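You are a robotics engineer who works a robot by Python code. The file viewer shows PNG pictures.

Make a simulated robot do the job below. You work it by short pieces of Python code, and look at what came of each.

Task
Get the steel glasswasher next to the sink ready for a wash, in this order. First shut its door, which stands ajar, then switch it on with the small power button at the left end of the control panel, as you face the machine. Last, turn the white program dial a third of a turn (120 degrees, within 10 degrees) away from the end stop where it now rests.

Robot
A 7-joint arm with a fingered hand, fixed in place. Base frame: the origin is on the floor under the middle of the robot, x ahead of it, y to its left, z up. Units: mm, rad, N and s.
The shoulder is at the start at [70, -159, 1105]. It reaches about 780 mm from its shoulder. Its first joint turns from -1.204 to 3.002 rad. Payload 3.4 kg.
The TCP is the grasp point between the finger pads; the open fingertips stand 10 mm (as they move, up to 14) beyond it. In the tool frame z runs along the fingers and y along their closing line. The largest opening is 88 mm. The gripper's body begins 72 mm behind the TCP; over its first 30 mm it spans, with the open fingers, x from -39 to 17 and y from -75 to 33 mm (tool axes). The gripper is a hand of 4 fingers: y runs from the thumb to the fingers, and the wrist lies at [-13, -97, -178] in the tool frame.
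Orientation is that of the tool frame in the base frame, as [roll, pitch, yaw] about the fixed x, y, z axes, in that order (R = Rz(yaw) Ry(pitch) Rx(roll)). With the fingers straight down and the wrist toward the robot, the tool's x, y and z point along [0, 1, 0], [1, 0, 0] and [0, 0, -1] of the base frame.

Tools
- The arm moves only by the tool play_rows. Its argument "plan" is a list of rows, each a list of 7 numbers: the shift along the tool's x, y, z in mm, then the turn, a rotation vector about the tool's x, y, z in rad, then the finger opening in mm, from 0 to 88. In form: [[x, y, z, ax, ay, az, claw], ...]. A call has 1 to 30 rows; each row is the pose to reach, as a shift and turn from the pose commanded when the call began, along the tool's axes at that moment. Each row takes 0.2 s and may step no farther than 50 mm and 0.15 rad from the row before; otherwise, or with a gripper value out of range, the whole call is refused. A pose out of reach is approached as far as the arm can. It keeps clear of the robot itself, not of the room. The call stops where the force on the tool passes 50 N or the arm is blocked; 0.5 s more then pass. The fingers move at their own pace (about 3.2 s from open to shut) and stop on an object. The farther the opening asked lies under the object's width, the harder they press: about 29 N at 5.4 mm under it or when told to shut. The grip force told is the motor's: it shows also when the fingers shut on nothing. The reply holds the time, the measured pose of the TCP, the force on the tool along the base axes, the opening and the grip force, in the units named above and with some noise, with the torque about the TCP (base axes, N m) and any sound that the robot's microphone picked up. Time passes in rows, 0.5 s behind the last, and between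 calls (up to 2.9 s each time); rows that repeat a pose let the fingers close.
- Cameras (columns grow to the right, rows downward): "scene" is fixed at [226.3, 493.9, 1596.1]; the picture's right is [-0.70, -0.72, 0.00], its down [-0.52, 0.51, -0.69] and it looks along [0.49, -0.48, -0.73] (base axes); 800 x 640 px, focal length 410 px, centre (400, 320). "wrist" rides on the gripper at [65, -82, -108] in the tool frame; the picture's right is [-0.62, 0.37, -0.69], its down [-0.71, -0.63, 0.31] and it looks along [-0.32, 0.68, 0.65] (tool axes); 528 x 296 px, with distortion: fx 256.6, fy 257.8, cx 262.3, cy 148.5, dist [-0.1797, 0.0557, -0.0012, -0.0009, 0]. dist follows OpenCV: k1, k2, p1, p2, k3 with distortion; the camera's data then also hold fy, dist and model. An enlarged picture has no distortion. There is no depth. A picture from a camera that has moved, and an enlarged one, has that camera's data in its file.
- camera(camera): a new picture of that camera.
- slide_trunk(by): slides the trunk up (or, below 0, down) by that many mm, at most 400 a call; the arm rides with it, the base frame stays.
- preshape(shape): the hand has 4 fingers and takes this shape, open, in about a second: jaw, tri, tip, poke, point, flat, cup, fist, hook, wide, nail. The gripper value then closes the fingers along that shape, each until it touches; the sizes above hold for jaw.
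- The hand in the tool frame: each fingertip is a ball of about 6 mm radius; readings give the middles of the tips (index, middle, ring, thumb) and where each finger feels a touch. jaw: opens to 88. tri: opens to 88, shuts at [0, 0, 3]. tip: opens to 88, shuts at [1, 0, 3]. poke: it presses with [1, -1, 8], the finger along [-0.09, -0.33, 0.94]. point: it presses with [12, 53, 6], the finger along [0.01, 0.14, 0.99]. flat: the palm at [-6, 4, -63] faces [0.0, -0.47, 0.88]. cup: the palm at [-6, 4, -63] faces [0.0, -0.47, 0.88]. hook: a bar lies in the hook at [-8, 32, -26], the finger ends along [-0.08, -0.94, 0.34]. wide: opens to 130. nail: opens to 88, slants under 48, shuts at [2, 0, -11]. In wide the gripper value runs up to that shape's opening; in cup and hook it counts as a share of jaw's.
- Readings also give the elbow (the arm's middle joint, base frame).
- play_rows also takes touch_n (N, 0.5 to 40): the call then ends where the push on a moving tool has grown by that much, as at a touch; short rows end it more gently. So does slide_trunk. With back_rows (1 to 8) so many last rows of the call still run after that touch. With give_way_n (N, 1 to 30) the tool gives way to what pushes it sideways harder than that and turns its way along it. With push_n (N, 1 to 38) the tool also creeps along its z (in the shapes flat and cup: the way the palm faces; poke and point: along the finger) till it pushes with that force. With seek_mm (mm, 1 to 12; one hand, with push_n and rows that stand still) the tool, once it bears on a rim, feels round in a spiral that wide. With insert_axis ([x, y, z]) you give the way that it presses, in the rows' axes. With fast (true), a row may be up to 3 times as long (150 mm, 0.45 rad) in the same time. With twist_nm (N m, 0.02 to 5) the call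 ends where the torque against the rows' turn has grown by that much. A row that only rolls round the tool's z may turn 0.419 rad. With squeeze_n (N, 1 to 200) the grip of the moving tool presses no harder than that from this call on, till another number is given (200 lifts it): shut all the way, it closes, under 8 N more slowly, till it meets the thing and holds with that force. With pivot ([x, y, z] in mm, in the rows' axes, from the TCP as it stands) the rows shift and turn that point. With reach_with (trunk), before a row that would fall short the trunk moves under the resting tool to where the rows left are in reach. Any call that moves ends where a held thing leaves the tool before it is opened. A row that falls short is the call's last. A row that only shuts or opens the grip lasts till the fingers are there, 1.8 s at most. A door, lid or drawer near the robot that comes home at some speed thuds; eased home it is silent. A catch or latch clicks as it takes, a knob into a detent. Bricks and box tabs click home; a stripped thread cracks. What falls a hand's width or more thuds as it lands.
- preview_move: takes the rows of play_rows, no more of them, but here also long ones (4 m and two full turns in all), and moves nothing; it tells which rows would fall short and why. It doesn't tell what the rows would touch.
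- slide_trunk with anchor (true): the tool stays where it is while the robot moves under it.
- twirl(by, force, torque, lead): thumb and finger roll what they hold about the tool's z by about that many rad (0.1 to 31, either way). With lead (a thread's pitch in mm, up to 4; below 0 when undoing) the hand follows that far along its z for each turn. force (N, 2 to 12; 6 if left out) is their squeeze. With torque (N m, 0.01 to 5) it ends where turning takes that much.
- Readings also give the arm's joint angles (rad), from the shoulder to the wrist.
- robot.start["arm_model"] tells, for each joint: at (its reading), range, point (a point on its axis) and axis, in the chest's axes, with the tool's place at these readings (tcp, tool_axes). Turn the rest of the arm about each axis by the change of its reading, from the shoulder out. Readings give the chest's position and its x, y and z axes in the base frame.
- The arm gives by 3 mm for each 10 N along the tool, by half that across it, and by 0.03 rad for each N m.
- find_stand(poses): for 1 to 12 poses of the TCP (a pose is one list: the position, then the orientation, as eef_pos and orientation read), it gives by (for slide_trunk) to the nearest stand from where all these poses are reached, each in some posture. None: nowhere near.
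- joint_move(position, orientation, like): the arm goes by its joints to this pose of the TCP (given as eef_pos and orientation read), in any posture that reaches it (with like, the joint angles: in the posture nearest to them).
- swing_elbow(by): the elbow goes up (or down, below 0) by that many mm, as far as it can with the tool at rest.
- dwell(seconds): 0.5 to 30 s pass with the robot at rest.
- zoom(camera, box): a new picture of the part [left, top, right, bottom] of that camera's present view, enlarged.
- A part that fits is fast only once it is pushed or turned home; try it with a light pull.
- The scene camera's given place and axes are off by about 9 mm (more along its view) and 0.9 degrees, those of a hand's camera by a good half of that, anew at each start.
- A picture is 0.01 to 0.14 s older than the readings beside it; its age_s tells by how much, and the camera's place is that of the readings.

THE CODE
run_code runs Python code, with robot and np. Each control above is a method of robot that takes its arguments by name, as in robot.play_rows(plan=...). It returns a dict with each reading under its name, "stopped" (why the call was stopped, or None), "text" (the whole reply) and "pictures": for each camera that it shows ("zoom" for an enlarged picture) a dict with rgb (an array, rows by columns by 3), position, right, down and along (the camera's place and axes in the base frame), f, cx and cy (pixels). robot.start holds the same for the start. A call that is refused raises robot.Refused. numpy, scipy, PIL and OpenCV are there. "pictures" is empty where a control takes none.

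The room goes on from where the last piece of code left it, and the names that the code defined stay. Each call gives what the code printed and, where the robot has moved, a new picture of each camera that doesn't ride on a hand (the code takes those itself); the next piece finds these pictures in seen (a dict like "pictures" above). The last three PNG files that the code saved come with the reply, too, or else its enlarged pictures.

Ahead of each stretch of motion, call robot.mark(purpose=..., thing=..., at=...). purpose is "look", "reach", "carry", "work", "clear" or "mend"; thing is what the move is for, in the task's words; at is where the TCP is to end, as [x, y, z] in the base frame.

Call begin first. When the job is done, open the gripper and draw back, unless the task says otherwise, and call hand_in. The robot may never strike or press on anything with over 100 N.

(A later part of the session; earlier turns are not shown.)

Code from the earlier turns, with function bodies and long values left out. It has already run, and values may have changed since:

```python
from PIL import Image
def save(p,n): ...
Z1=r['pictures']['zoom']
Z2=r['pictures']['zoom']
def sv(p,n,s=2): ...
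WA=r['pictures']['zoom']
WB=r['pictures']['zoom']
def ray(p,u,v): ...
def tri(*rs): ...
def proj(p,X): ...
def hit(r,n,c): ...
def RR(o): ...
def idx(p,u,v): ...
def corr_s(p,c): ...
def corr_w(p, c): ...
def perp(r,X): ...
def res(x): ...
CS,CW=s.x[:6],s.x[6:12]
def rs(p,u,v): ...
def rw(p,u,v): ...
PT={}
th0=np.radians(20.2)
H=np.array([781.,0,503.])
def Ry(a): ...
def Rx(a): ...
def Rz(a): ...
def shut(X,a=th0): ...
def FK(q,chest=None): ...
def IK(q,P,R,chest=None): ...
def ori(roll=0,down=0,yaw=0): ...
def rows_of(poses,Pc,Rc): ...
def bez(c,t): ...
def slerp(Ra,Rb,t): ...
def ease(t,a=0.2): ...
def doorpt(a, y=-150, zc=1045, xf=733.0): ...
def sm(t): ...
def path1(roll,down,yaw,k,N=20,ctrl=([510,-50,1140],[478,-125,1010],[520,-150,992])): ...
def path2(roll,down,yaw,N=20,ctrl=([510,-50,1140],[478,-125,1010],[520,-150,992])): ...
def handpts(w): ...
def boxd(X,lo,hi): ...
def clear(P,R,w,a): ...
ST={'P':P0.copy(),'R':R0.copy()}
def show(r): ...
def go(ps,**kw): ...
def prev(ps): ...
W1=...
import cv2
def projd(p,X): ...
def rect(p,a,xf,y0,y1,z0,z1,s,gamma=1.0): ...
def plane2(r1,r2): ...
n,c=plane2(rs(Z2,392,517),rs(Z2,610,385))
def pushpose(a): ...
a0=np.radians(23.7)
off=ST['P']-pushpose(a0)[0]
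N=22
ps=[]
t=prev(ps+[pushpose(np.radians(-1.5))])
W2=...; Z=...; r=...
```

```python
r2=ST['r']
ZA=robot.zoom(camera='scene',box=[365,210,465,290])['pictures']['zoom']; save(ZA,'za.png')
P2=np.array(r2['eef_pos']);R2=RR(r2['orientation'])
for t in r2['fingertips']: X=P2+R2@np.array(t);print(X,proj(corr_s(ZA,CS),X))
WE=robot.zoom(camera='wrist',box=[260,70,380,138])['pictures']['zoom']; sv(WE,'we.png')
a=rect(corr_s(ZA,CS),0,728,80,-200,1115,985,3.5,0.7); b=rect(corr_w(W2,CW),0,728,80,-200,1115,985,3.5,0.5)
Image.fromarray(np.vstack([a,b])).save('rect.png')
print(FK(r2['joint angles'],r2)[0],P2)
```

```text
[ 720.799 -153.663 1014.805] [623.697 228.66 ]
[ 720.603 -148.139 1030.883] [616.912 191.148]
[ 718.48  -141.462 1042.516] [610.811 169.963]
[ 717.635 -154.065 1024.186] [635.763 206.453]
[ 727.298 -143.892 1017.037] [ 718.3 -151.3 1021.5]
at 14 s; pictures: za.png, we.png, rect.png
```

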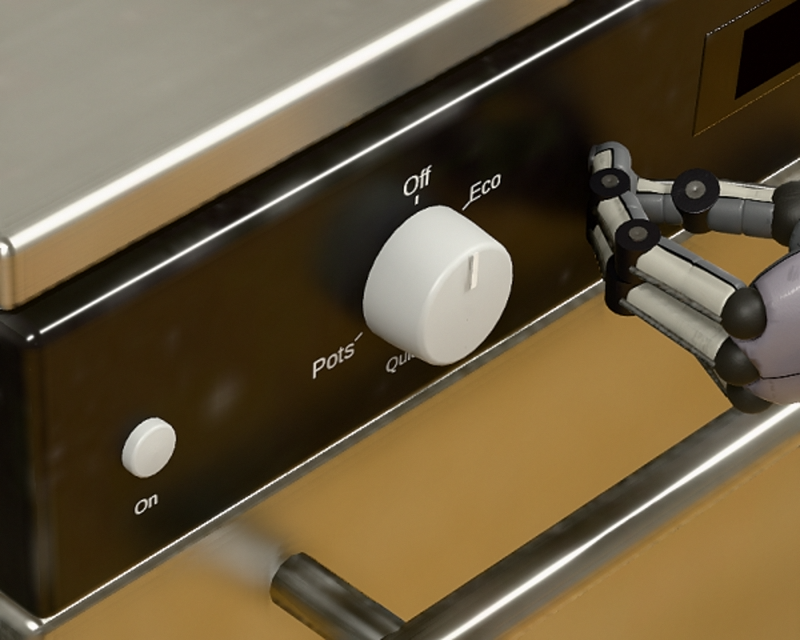

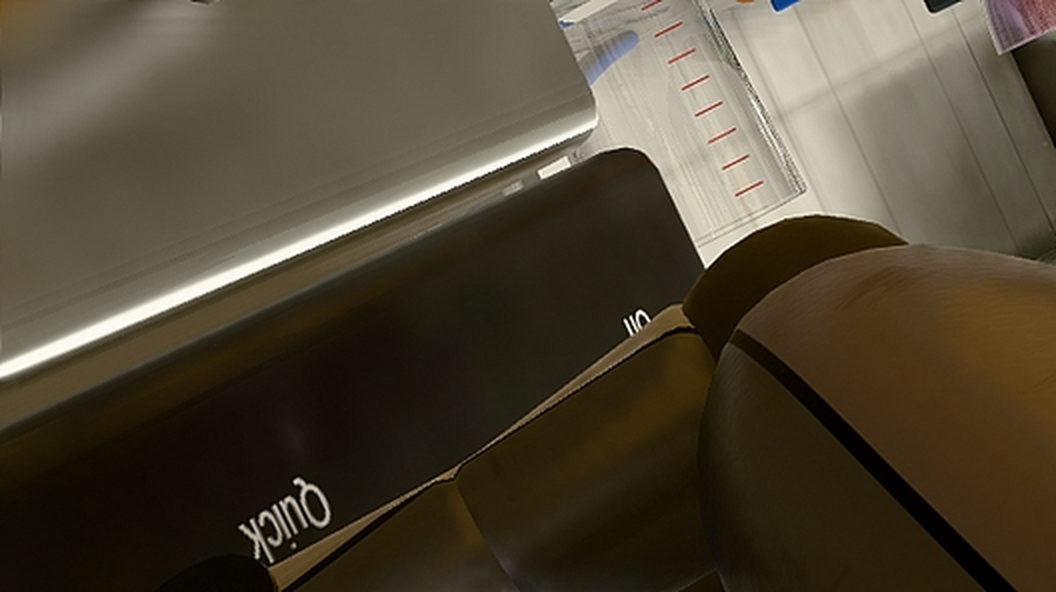

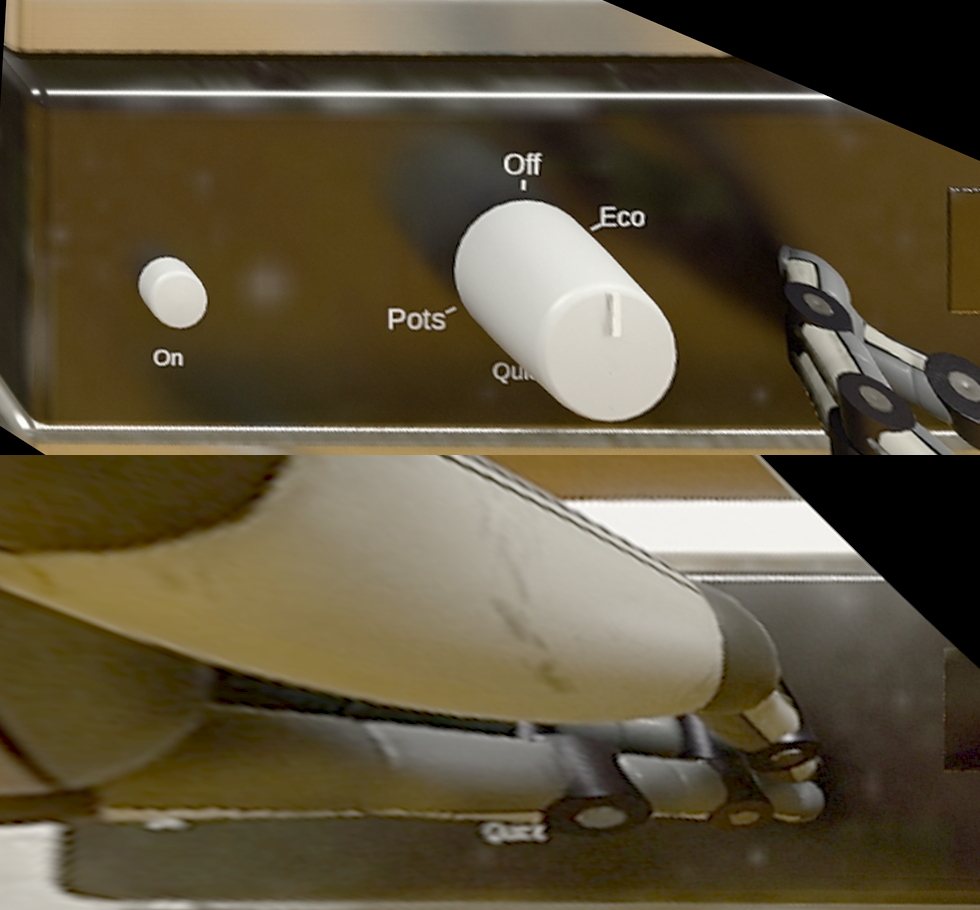

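```python
ST['P']=np.array([721,-154.5,1025.]);ST['R']=ori(-110)
BT=np.array([724,32.5,1033.5]); DL=np.array([706.5,-68.7,1037.7])
Rb=ori(-120,10,10); print('finger dir',Rb@np.array([-0.09,-0.33,0.94]))
tipc=np.array([1.5,1,2.4])
Pb=BT-[6+25,0,0]-Rb@tipc
N=12;Ps=ST['P'].copy();Rs=ST['R'].copy()
ps=[(bez([Ps,[655,-150,1026],[660,15,1034],Pb],ease((i+1)/N,.25)),slerp(Rs,Rb,sm((i+1)/N)),0) for i in range(N)]
for P,R,w in ps: print(P,clear(P+[3,0,5],R,0,0))
t=prev(ps+[(Pb+[35,0,0],Rb,0)]);print(t)
if t.startswith('every'):
    robot.mark(purpose='reach',thing='power button',at=[float(x) for x in Pb])
    r=go(ps)
    r=robot.preshape(shape='poke');show(r);ST['r']=r
    X=np.array(r['eef_pos'])+RR(r['orientation'])@np.array(r['fingertips'][0]);print('index',X)
    ZA=robot.zoom(camera='scene',box=[365,220,465,300])['pictures']['zoom']; save(ZA,'za.png');print(proj(corr_s(ZA,CS),X))
    W3=robot.zoom(camera='wrist',box=[140,110,340,222])['pictures']['zoom']; sv(W3,'w3.png');print(proj(corr_w(W3,CW),X)*2,proj(corr_w(W3,CW),BT)*2)
```

```text
finger dir [ 0.995 -0.069  0.076]
[ 717.406 -154.087 1025.063] [ 4. 25. 30.]
[ 707.484 -150.983 1025.332] [13. 22. 39.]
[ 693.708 -140.303 1026.022] [27. 21. 43.]
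[ 681.471 -120.209 1027.168] [39. 12. 44.]
[ 673.566  -94.573 1028.56 ] [46. 19. 46.]
[ 669.625  -65.934 1030.086] [50. 21. 48.]
[ 669.276  -36.831 1031.638] [49. 21. 50.]
[ 672.15    -9.803 1033.106] [46. 27. 53.]
[ 677.875   12.612 1034.38 ] [40. 41. 62.]
[ 684.558   25.935 1035.215] [33. 44. 63.]
[ 689.305   30.933 1035.588] [28. 45. 60.]
[ 691.      32.03  1035.688] [27. 45. 59.]
every row is in reach
clock: 17.9
eef_pos: [691.4, 34.8, 1032.3]
orientation: [-1.925, 1.028, -1.696]
force: [-0.9, 0.3, 0.2]
ft_torque: [0.0, 0.01, 0.02]
width: 0.0
grip_force: 2.5
shape: jaw
fingertips: [[5.9, 0.9, 3.5], [-10.4, 1.8, 4.0], [-23.1, 2.2, 0.2], [-3.3, -3.2, -0.4]]
joint angles: [2.149, 0.173, 0.583, 1.29, -2.131, 0.209, -0.524]
elbow: [317.5, -190.3, 1237.5]
joints allow a turn about the tool's z of: [1.396, -0.524]
chest position: [-7.3, -10.1, 1105.4]
stopped: None | err [ 0.4    2.77  -3.388] [0.427 0.403 0.309]
clock: 19.5
eef_pos: [691.4, 34.8, 1032.5]
orientation: [-1.923, 1.027, -1.694]
force: [1.1, -0.3, -0.7]
ft_torque: [0.0, 0.03, -0.02]
width: 0.0
grip_force: 0.1
shape: poke
fingertips: [[1.2, 4.8, 3.8], [-6.9, -3.2, -37.2], [-20.8, -6.3, -42.5], [10.0, 0.4, -32.3]]
joint angles: [2.149, 0.173, 0.581, 1.29, -2.131, 0.209, -0.524]
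elbow: [317.5, -190.3, 1237.5]
chest position: [-7.3, -10.1, 1105.4]
index [ 693.832   38.889 1028.464]
[215.003 452.316]
[577.453 374.623] [400.389 524.674]
at 19 s; pictures: scene, za.png, w3.png
```

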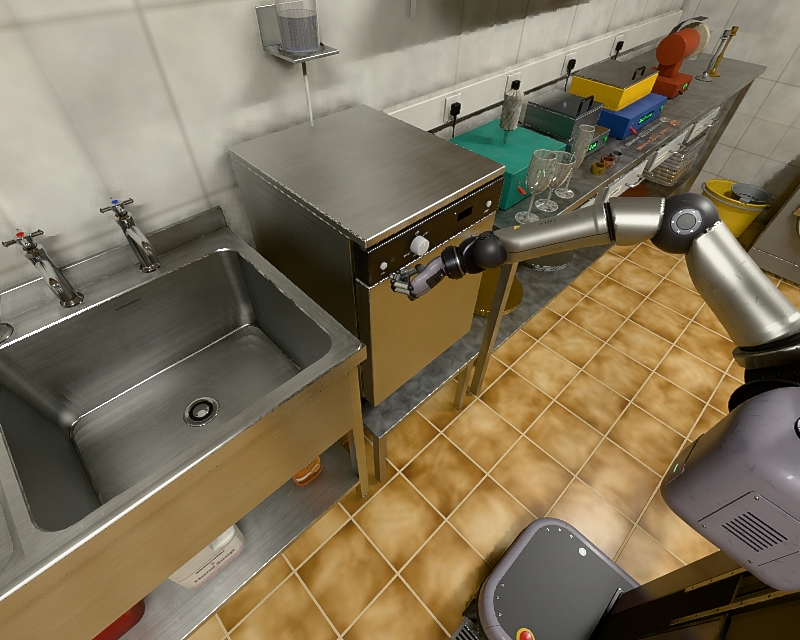

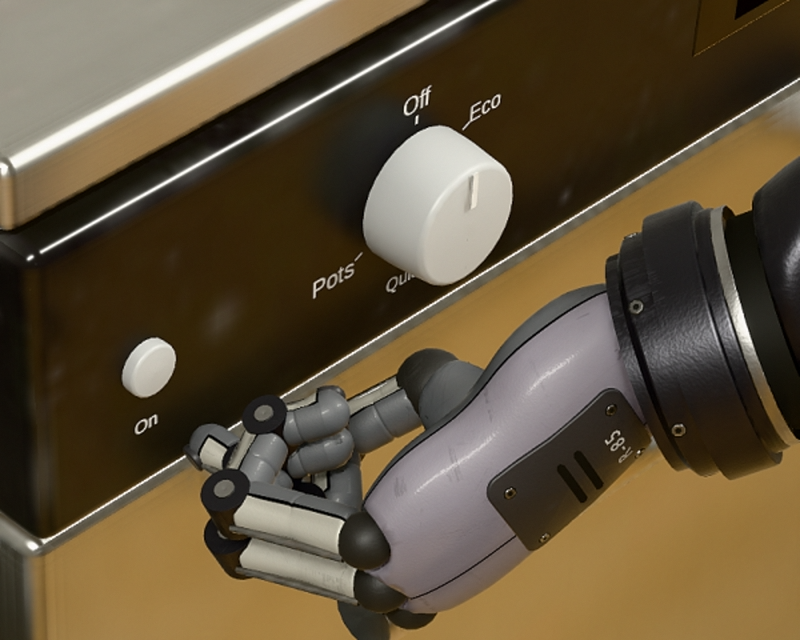

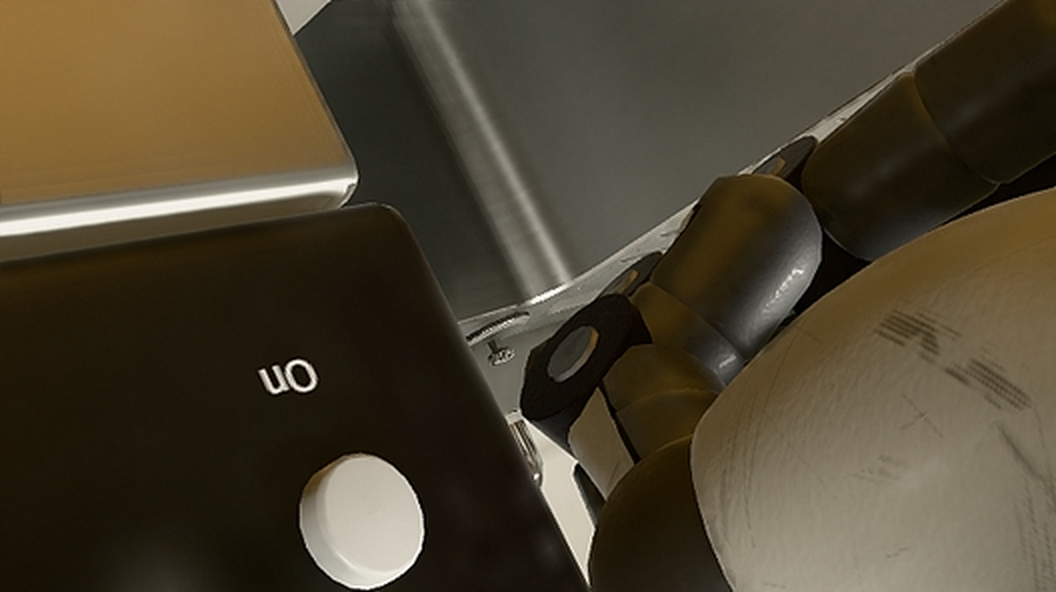

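```python
print('button',tri(rs(ZA,154,371),rw(W3,373/2,516/2)))
print('On',tri(rs(ZA,146,423),rw(W3,289/2,377/2)))
print('wrist on plane',hit(rw(W3,289/2,377/2),[1,0,0],729),hit(rs(ZA,146,423),[1,0,0],729))
print('On 3 views',tri(rs(ZA,146,423),rw(W3,289/2,377/2),rw(WE,638/2,325/2)))
print('Quick',tri(rs(ZA,408,277),rw(WE,286/2,522/2)))
r=robot.camera(camera='wrist');print(r['text']);sv(r['pictures']['wrist'],'w.png')
```

```text
button (array([ 725.967,   30.713, 1031.161]), [0.2, 0.2])
On (array([ 729.227,   30.818, 1010.6  ]), [0.6, 0.6])
wrist on plane [ 729.      31.147 1010.107] [ 729.      31.083 1011.711]
On 3 views (array([ 728.045,   31.085, 1011.135]), [1.1, 1.1, 1.3])
Quick (array([ 727.076,  -68.944, 1008.233]), [0.5, 0.5])
taken
at 19 s; pictures: w.png
```

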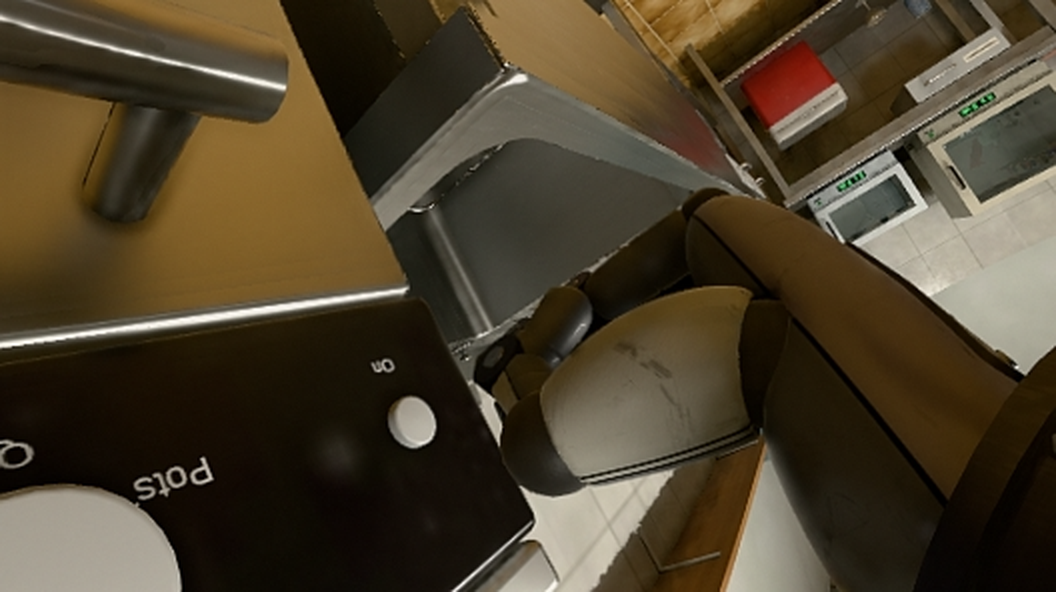

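```python
r=ST['r']; ST['P']=np.array(r['eef_pos']); Pc=ST['P'].copy(); Rc=ST['R']
lat=np.array([0,-7.5,3.3])
xs=[(4,.35),(9,.75),(14,.95),(18,1),(21,1),(23.5,1),(25.5,1),(27,1),(28.5,1),(30,1),(31.5,1),(33,1),(34.5,1),(36,1),(28,1),(16,1),(10,1)]
ps=[(Pc+[x,0,0]+lat*f,Rc,88) for x,f in xs]
robot.mark(purpose='work',thing='power button',at=[float(x) for x in Pc+[28,0,0]+lat])
r=go(ps,touch_n=9,back_rows=3)
Z=robot.zoom(camera='scene',box=[360,170,510,290])['pictures']['zoom']; save(Z,'z.png')
W4=robot.camera(camera='wrist')['pictures']['wrist'];sv(W4,'w.png')
```

```text
clock: 23.8
eef_pos: [694.2, 24.7, 1036.4]
orientation: [-1.923, 1.027, -1.694]
force: [1.1, 0.2, 0.4]
ft_torque: [-0.02, -0.04, 0.0]
width: 0.0
grip_force: 0.0
shape: poke
fingertips: [[2.3, 0.4, 2.9], [-7.0, -3.0, -39.9], [-21.4, -6.0, -45.4], [5.2, -2.2, -35.1]]
joint angles: [2.159, 0.183, 0.567, 1.288, -2.157, 0.23, -0.496]
elbow: [317.3, -194.5, 1238.1]
joints allow a turn about the tool's z of: [6.283, -0.698]
a touch in row 13; it went on from row 15
chest position: [-7.3, -10.2, 1105.0]
heard: click
stopped: None | err [-7.2 -2.6  0.6] [0.363 0.351 0.325]
at 24 s; pictures: scene, z.png, w.png
```

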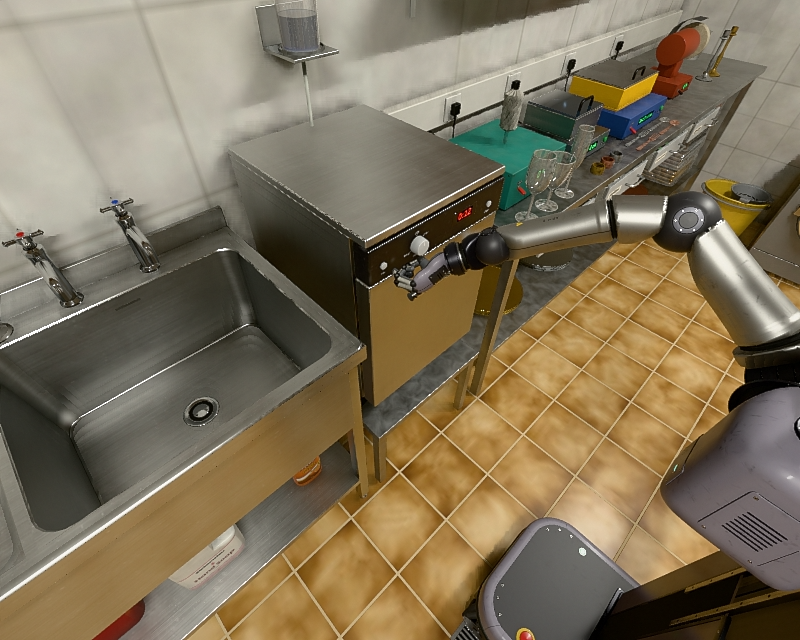

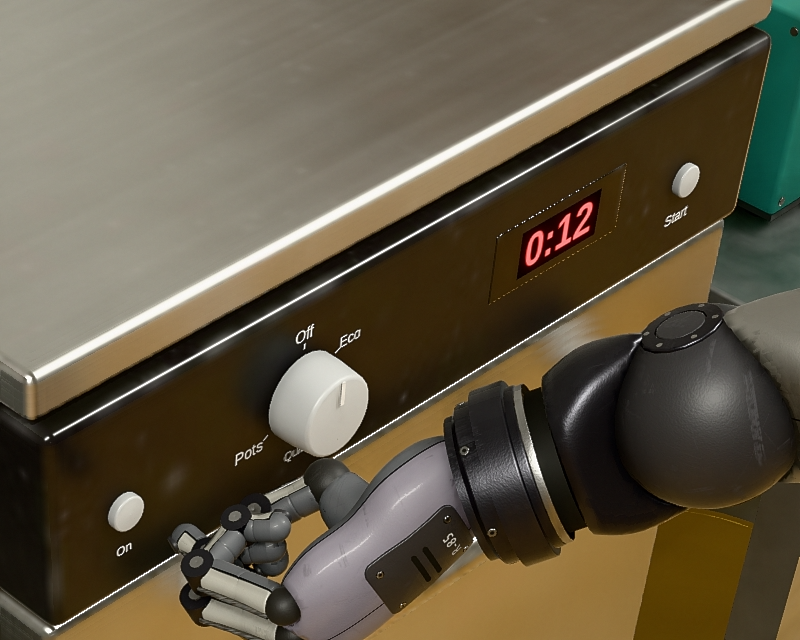

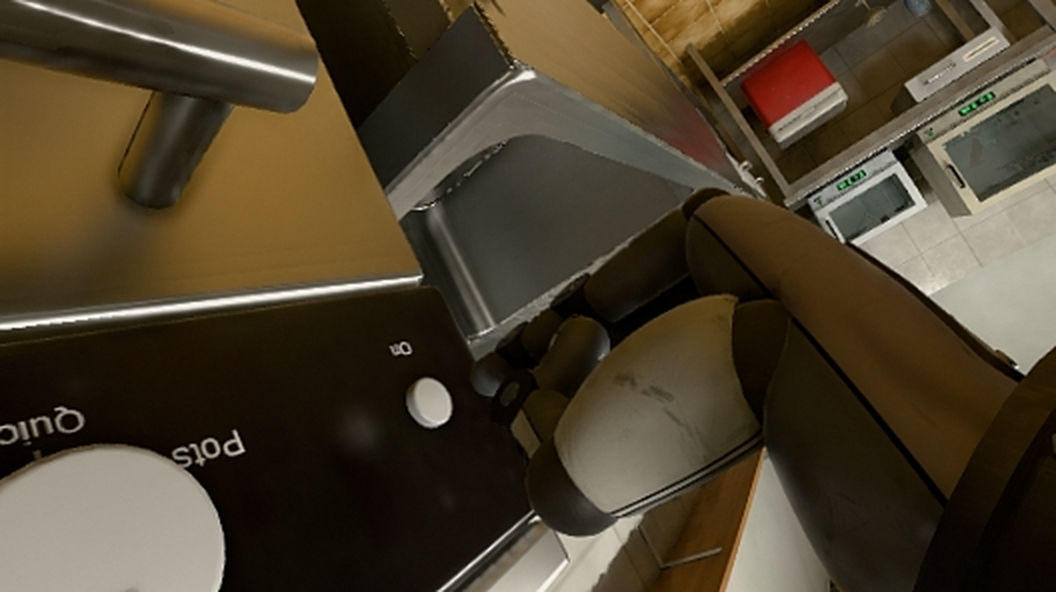

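```python
r=ST['r']; ST['P']=np.array(r['eef_pos']); ST['R']=RR(r['orientation'])
DL=np.array([706.5,-69.3,1037.5]); r0=-120
Pd=np.array([682,DL[1],DL[2]])-ori(r0)@np.array([-1,0,0]); Ps=ST['P'].copy();Rs=ST['R'].copy();N=9
ps=[(bez([Ps,[668,15,1037],[668,-60,1037.5],Pd],ease((i+1)/N,.25)),slerp(Rs,ori(r0),sm((i+1)/(N-2))),max(56,88-4*(i+1))) for i in range(N)]
for P,R,w in ps: print(P,w,clear(P+[0,0,8],R,min(88,w+10),0))
Pg=Pd+[31,0,0]
t=prev(ps+[(Pg,ori(r0),56)]+[(Pg,ori(r0+a),30) for a in range(10,150,10)]);print(t)
if t.startswith('every'):
    robot.mark(purpose='reach',thing='white program dial',at=[float(x) for x in Pg])
    r=robot.preshape(shape='tri');show(r)
    r=go(ps)
    ZA=robot.zoom(camera='scene',box=[375,215,475,295])['pictures']['zoom']; save(ZA,'za.png')
    W5=robot.zoom(camera='wrist',box=[100,140,330,270])['pictures']['zoom']; sv(W5,'w5.png')
    for t in r['fingertips']: X=np.array(r['eef_pos'])+RR(r['orientation'])@np.array(t);print(X,proj(corr_s(ZA,CS),X))
    print(proj(corr_w(W5,CW),DL)*2,proj(corr_s(ZA,CS),DL))
```

```text
[ 691.697   23.534 1036.459] 84 [19. 17. 62.]
[ 685.185   17.769 1036.629] 80 [27. 11. 68.]
[ 678.17     4.298 1036.85 ] 76 [37.  9. 67.]
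[ 674.039  -13.15  1037.014] 72 [45. 16. 54.]
[ 672.673  -31.877 1037.095] 68 [49. 20. 45.]
[ 673.836  -49.338 1037.067] 64 [49. 22. 42.]
[ 677.225  -62.834 1036.908] 60 [47. 22. 41.]
[ 680.663  -68.625 1036.715] 56 [43. 21. 42.]
[ 682.     -69.8   1036.634] 56 [42. 21. 42.]
every row is in reach
clock: 24.7
eef_pos: [694.0, 26.7, 1035.9]
orientation: [-1.925, 1.027, -1.697]
force: [-1.1, -0.9, 0.4]
ft_torque: [-0.01, -0.04, -0.05]
width: 79.4
grip_force: 0.0
shape: tri
fingertips: [[6.9, 45.9, 3.7], [-7.0, 45.8, 3.0], [-21.4, -6.0, -45.4], [0.2, -47.2, 2.1]]
joint angles: [2.157, 0.182, 0.567, 1.286, -2.157, 0.23, -0.494]
elbow: [315.1, -193.0, 1237.0]
chest position: [-7.3, -10.1, 1105.0]
clock: 27.0
eef_pos: [682.8, -68.9, 1037.3]
orientation: [-1.571, 1.046, -1.57]
force: [0.6, 0.3, 0.4]
ft_torque: [-0.03, -0.01, 0.04]
width: 54.6
grip_force: 0.1
shape: tri
fingertips: [[7.1, 33.8, 2.4], [-7.1, 34.2, 2.7], [-21.4, -6.0, -45.4], [-0.5, -34.3, 2.4]]
joint angles: [1.84, 0.716, 1.161, 1.581, -2.529, -0.234, -0.787]
elbow: [291.2, -321.4, 1152.9]
joints allow a turn about the tool's z of: [1.222, -1.745]
chest position: [-7.3, -10.5, 1105.0]
stopped: None | err [0.8   0.9   0.666] [-0.069  0.006  0.056]
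[ 685.173  -43.204 1014.22 ] [373.332 411.536]
[ 685.467  -35.742 1026.309] [356.128 388.54 ]
[ 637.397  -63.415 1058.831] [569.606 331.16 ]
[ 685.23   -98.331 1054.918] [520.807 207.271]
[595.548 240.19 ] [387.441 268.111]
at 27 s; pictures: scene, za.png, w5.png
```

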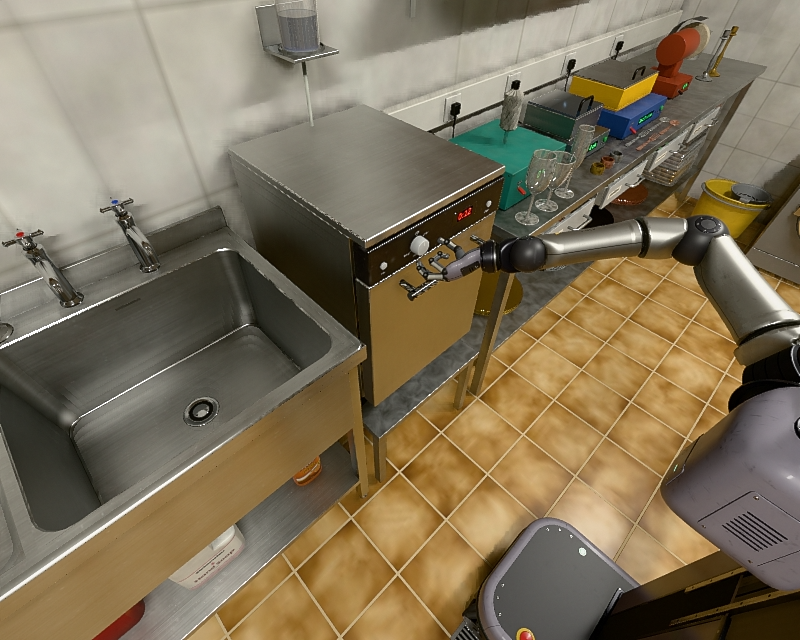

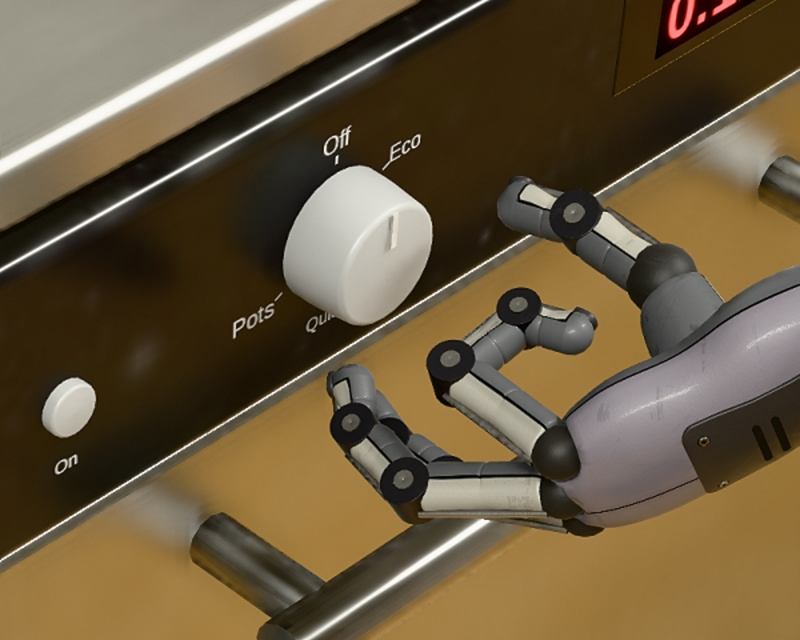

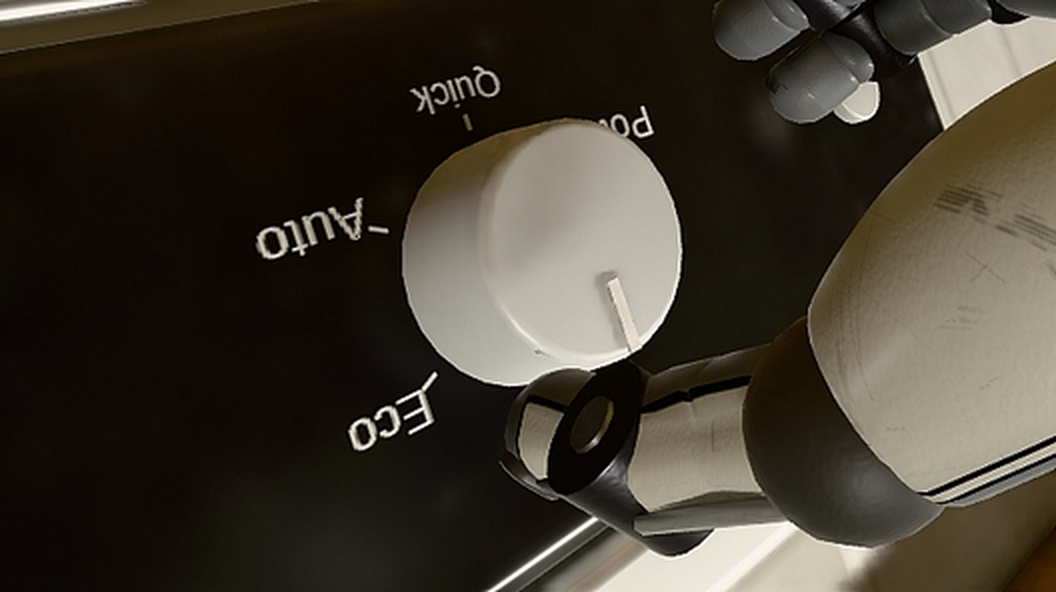

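```python
print('face',tri(rs(ZA,389,267),rw(W5,586/2,240/2)))
print('ptr in',tri(rs(ZA,393,249),rw(W5,614/2,279/2)),'ptr out',tri(rs(ZA,396,213),rw(W5,635/2,349/2)))
print('eco tick',tri(rs(ZA,387,165),rw(W5,432/2,380/2)))
print('eco',tri(rs(ZA,405,146),rw(W5,391/2,421/2)))
for n,uv in dict(eco=(433,378),auto=(380,230),quick=(467,122)).items(): print(n,hit(rw(W5,uv[0]/2,uv[1]/2),[1,0,0],728.5))
for n,uv in dict(off=(337,160),eco=(386,166),pots=(279,296)).items(): print(n,hit(rs(ZA,*uv),[1,0,0],728.5))
r=ST['r']; ST['P']=np.array(r['eef_pos'])
Pg=np.array([715,-69.5,1037.])
for r0 in (-130,-120,-110,-100):
    ps=[(ST['P']+(Pg-ST['P'])*f,ori(-120+(r0+120)*f),56) for f in (.25,.5,.75,1)]+[(Pg,ori(r0+a),30) for a in np.arange(6,140,6)]
    print(r0,prev(ps))
r0=-120
ps=[(ST['P']+(Pg-ST['P'])*f,ori(r0),56) for f in (.25,.5,.75,1)]+[(Pg,ori(r0+a),30) for a in np.arange(6,140,6)]
q=r['joint angles'];dP=FK(q,r)[0]-ST['P']
for i,(P,R,w) in enumerate(ps):
    q=IK(q,P+dP,R,r)
    if i%2:print(q)
```

```text
face (array([ 707.053,  -70.541, 1036.887]), [0.0, 0.0])
ptr in (array([ 705.329,  -69.584, 1044.098]), [0.3, 0.3]) ptr out (array([ 705.809,  -70.137, 1055.279]), [0.5, 0.5])
eco tick (array([ 728.262,  -90.742, 1049.083]), [0.7, 0.7])
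eco (array([ 728.714,  -98.36 , 1051.713]), [0.5, 0.5])
eco [ 728.5    -89.926 1048.417]
auto [ 728.5    -90.212 1024.571]
quick [ 728.5    -69.624 1012.517]
off [ 728.5    -70.27  1061.336]
eco [ 728.5    -90.87  1049.321]
pots [ 728.5    -49.534 1025.744]
-130 every row is in reach
-120 every row is in reach
-110 every row is in reach
-100 every row is in reach
[ 1.838  0.67   1.139  1.491 -2.502 -0.176 -0.791]
[ 1.855  0.61   1.086  1.395 -2.456 -0.115 -0.793]
[ 1.638  0.683  1.372  1.393 -2.548 -0.087 -0.756]
[ 1.407  0.7    1.664  1.383 -2.614 -0.045 -0.731]
[ 1.194  0.667  1.934  1.367 -2.644  0.008 -0.727]
[ 1.024  0.598  2.157  1.346 -2.639  0.071 -0.737]
[ 0.9    0.51   2.329  1.319 -2.61   0.142 -0.748]
[ 0.812  0.415  2.459  1.289 -2.566  0.219 -0.754]
[ 0.753  0.319  2.559  1.255 -2.514  0.299 -0.749]
[ 0.714  0.225  2.639  1.22  -2.457  0.379 -0.733]
[ 0.69   0.134  2.706  1.185 -2.397  0.457 -0.708]
[ 0.677  0.045  2.765  1.152 -2.335  0.531 -0.676]
[ 0.674 -0.042  2.822  1.121 -2.27   0.599 -0.639]
at 27 s; pictures: scene
```

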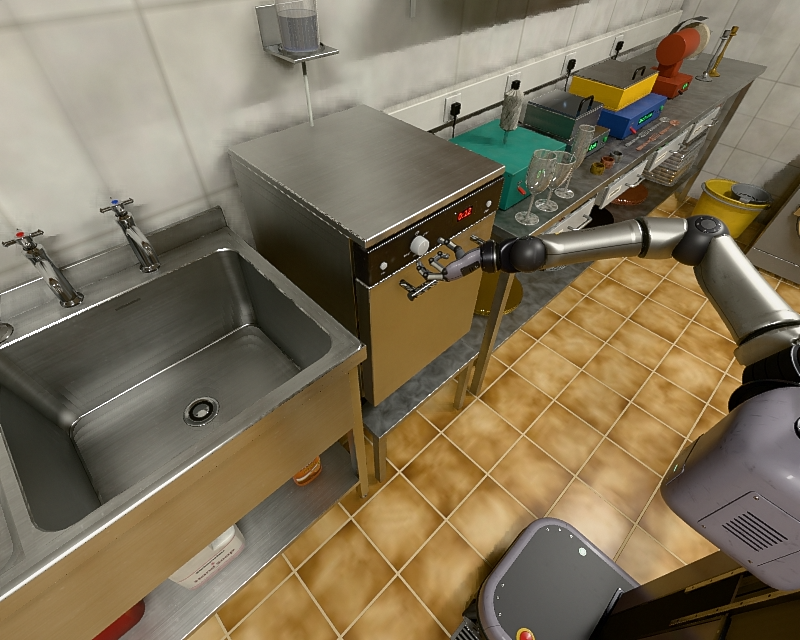

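```python
Pg=np.array([714.5,-70.1,1036.9]); Ps=ST['P'].copy(); r0=-120
ps=[(Ps+(Pg-Ps)*f,ori(r0),w) for f,w in ((.15,55),(.45,53),(.75,50),(.93,47),(1,44))]+[(Pg,ori(r0),28)]*2
r=go(ps,squeeze_n=20)
ZA=robot.zoom(camera='scene',box=[375,215,475,295])['pictures']['zoom']; save(ZA,'za.png')
W6=robot.zoom(camera='wrist',box=[130,120,360,250])['pictures']['zoom']; sv(W6,'w6.png')
for t in r['fingertips']: X=np.array(r['eef_pos'])+RR(r['orientation'])@np.array(t);print(X,np.linalg.norm(X[1:]-Pg[1:]))
print(prev([(Pg,ori(r0+a),28) for a in np.arange(5,136,5)]))
```

```text
clock: 30.0
eef_pos: [713.3, -69.1, 1036.1]
orientation: [-1.571, 1.046, -1.57]
force: [0.2, -1.0, 0.8]
mean force: [0.34, -1.4, 1.58]
ft_torque: [0.0, -0.04, 0.04]
width: 29.2
grip_force: 8.6
shape: tri
fingertips: [[7.0, 20.6, 3.2], [-8.5, 21.4, 3.3], [-21.2, -5.1, -52.8], [-0.4, -23.7, 3.6]]
touch: [[5.7, 16.5, 4.1], [-6.0, 17.0, 2.2], -, [0.5, -20.4, 2.9]]
joint angles: [1.864, 0.607, 1.073, 1.405, -2.449, -0.122, -0.796]
elbow: [310.1, -298.3, 1161.3]
joints allow a turn about the tool's z of: [6.283, -0.873]
chest position: [-8.1, -9.7, 1107.2]
stopped: None | err [-1.2  1.  -0.8] [-0.069  0.006  0.056]
[ 716.484  -54.776 1019.72 ] 23.020736583822206
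[ 716.578  -46.318 1032.734] 24.14432623632168
[ 660.496  -62.943 1057.008] 21.34342629646235
[ 716.921  -89.407 1048.32 ] 22.431505295951048
every row is in reach
at 30 s; pictures: scene, za.png, w6.png
```

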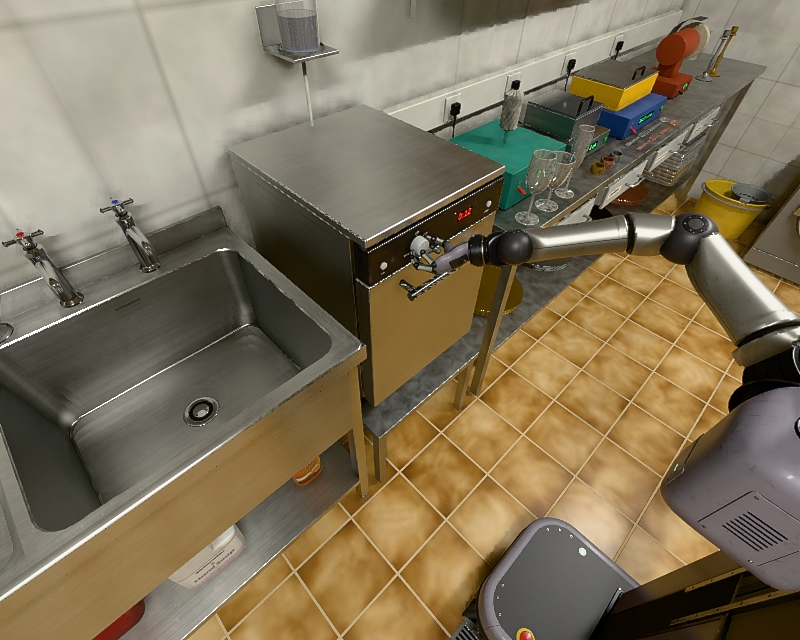

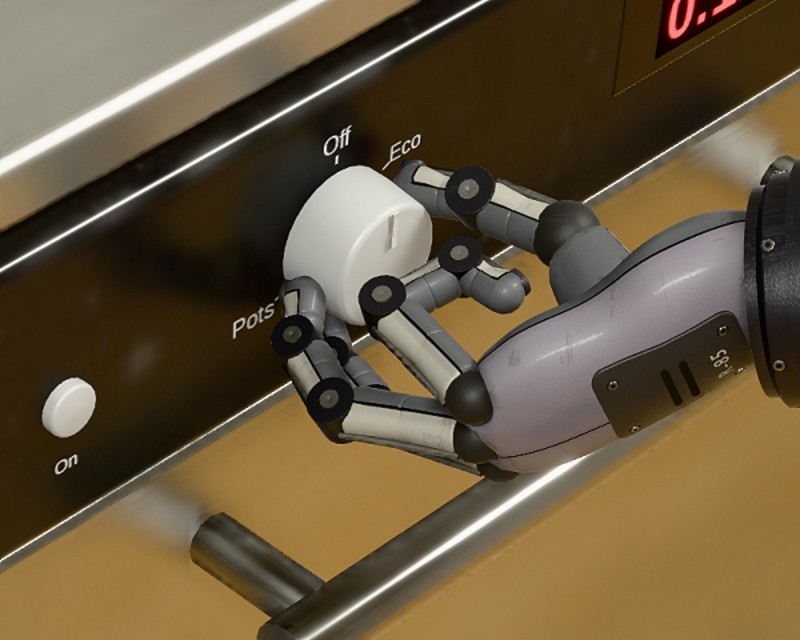

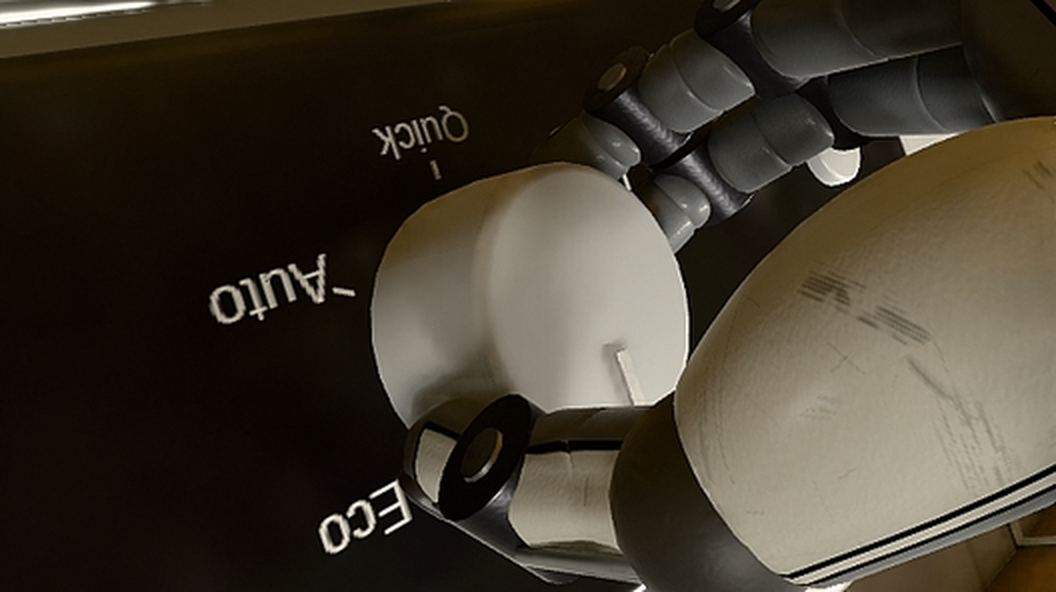

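```python
N=27
ps=[(Pg,ori(r0),23)]+[(Pg,ori(r0+121*ease((i+1)/N,.15)),23) for i in range(N)]
robot.mark(purpose='work',thing='white program dial',at=[float(x) for x in Pg])
r=go(ps,twist_nm=0.9)
ZA=robot.zoom(camera='scene',box=[375,205,475,285])['pictures']['zoom']; save(ZA,'za.png')
W7=robot.zoom(camera='wrist',box=[130,120,360,250])['pictures']['zoom']; sv(W7,'w7.png')
a=rect(corr_w(W6,CW),0,705.5,-25,-115,1082,992,5); b=rect(corr_w(W7,CW),0,705.5,-25,-115,1082,992,5)
Image.fromarray(np.hstack([a,b])).save('rect.png')
```

```text
clock: 36.2
eef_pos: [711.7, -68.8, 1037.1]
orientation: [1.569, -0.014, 1.571]
force: [-2.1, 0.1, 1.9]
ft_torque: [-0.03, -0.01, -0.01]
width: 26.6
grip_force: 19.5
shape: tri
fingertips: [[7.0, 19.5, 4.0], [-7.5, 21.2, 4.4], [-21.0, -3.6, -55.1], [0.1, -23.1, 3.9]]
touch: [[6.3, 17.8, 4.9], [-5.7, 17.9, 4.6], -, [-0.4, -19.1, 3.7]]
joint angles: [0.909, 0.339, 2.15, 1.166, -1.576, 0.862, -0.897]
elbow: [294.7, -229.8, 948.9]
joints allow a turn about the tool's z of: [5.061, -6.283]
chest position: [-8.0, -9.3, 1104.9]
heard: click, click
stopped: None | err [-2.8  1.3  0.2] [-0.198 -0.103  0.01 ]
at 36 s; pictures: scene, za.png, w7.png, rect.png
```

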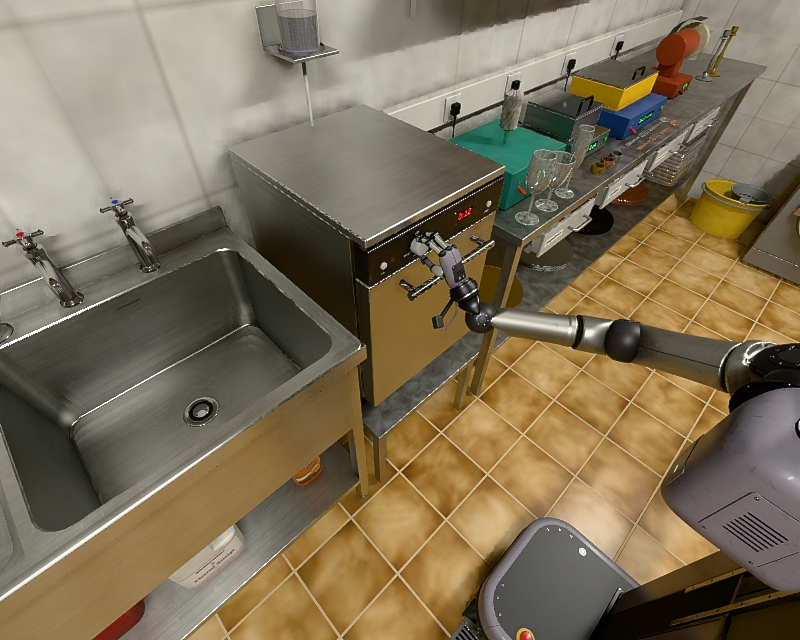

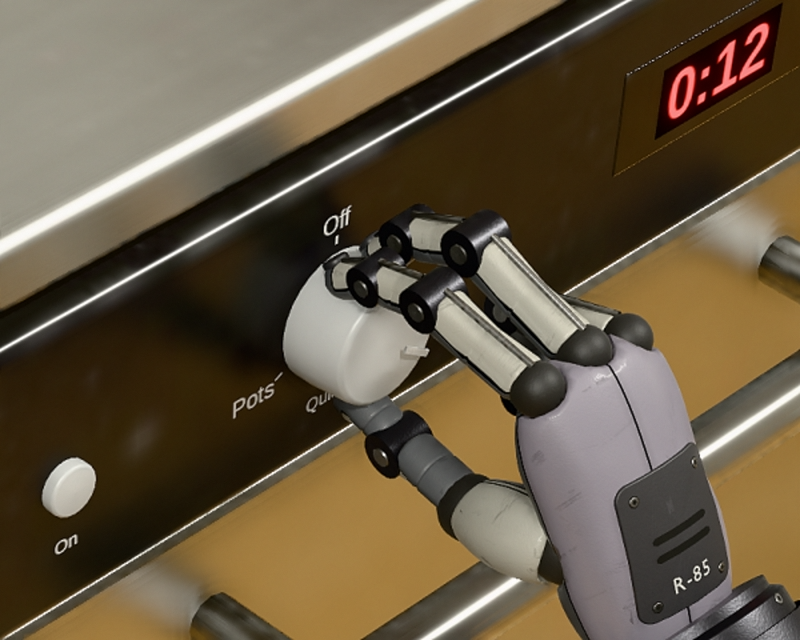

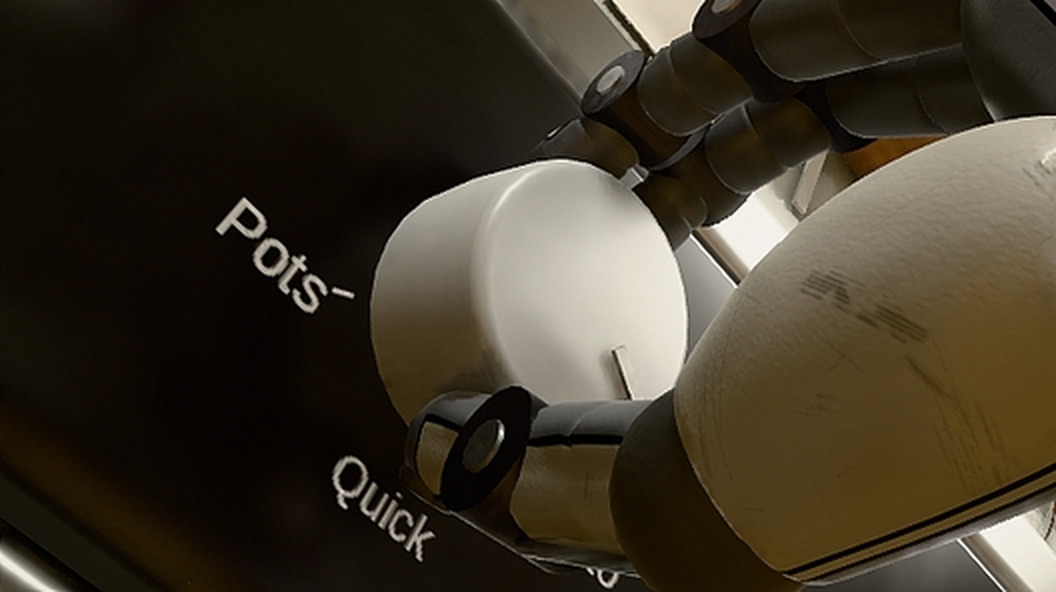

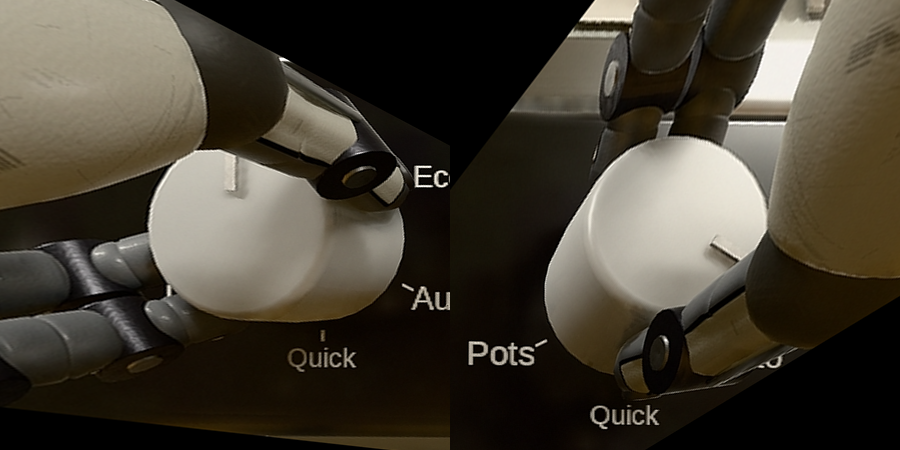

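```python
Re=ST['R'];Pe=np.array([590,-85,1035.]);N=8
ps=[(Pg,Re,50)]+[(bez([Pg,Pg-[70,0,0],Pe],ease((i+1)/N,.3)),Re,min(88,50+5*(i+1))) for i in range(N)]
t=prev(ps);print(t)
if t.startswith('every'):
    robot.mark(purpose='clear',thing='white program dial',at=[float(x) for x in Pe])
    r=go(ps)
    Z=robot.zoom(camera='scene',box=[340,150,520,294])['pictures']['zoom']; save(Z,'z.png')
    ZA=robot.zoom(camera='scene',box=[375,205,475,285])['pictures']['zoom']
    W8=robot.zoom(camera='wrist',box=[40,180,220,281])['pictures']['zoom']
    a=rect(corr_s(ZA,CS),0,705.5,-25,-115,1082,992,5); b=rect(corr_w(W8,CW),0,705.5,-25,-115,1082,992,5)
    Image.fromarray(np.hstack([a,b])).save('rect.png')
```

```text
every row is in reach
clock: 39.3
eef_pos: [589.5, -85.1, 1034.9]
orientation: [1.574, -0.015, 1.574]
force: [-0.4, 0.2, 0.9]
ft_torque: [0.03, 0.0, -0.01]
width: 85.9
grip_force: 0.1
shape: tri
fingertips: [[8.3, 49.2, 2.0], [-7.0, 49.7, 3.1], [-20.5, -5.5, -46.3], [0.9, -50.4, 1.6]]
joint angles: [0.641, 0.646, 2.161, 1.829, -1.395, 1.002, -1.23]
elbow: [226.9, -309.4, 922.9]
joints allow a turn about the tool's z of: [4.887, -1.745]
chest position: [-7.5, -9.8, 1104.8]
stopped: None | err [-0.5 -0.1 -0.1] [-0.141  0.183  0.187]
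at 39 s; pictures: scene, z.png, rect.png
```

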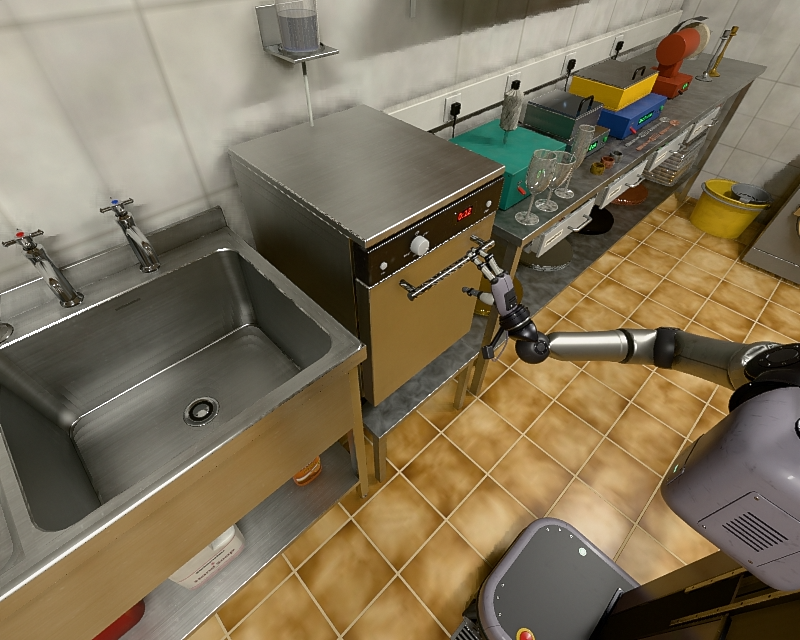

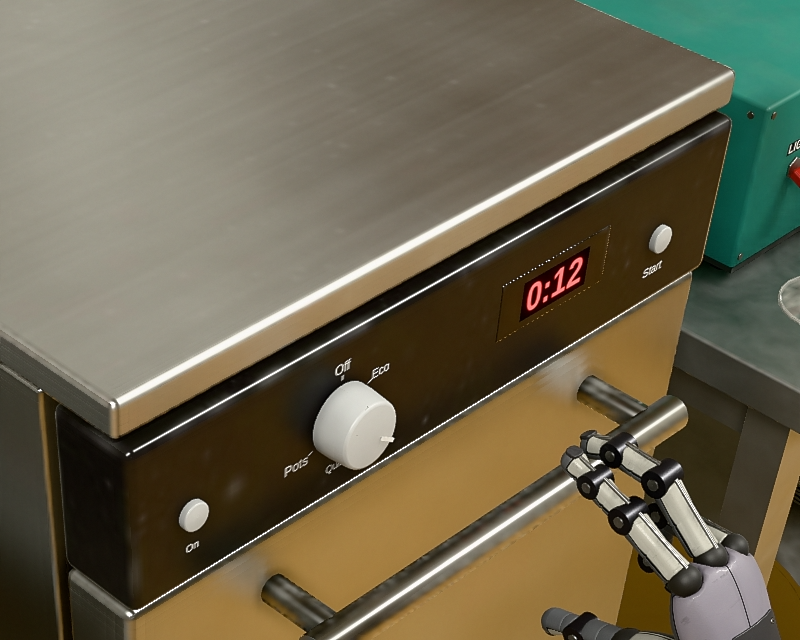

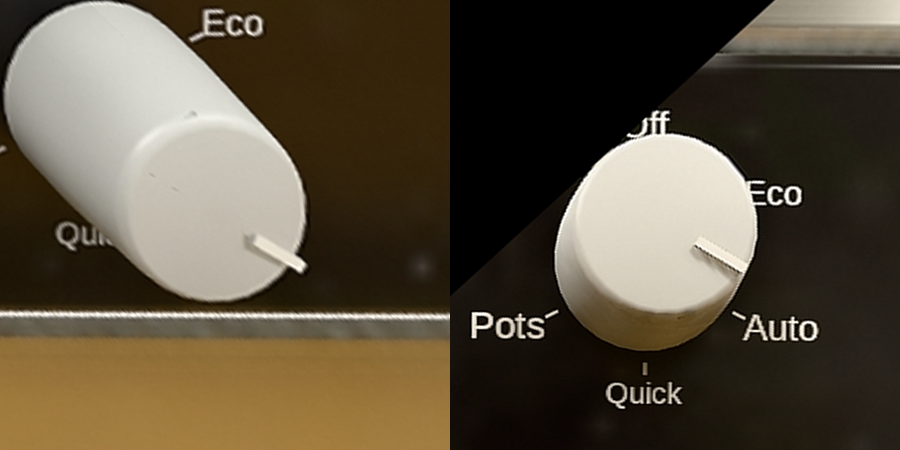

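Request:
hand_in()

```text
Handed in.
```

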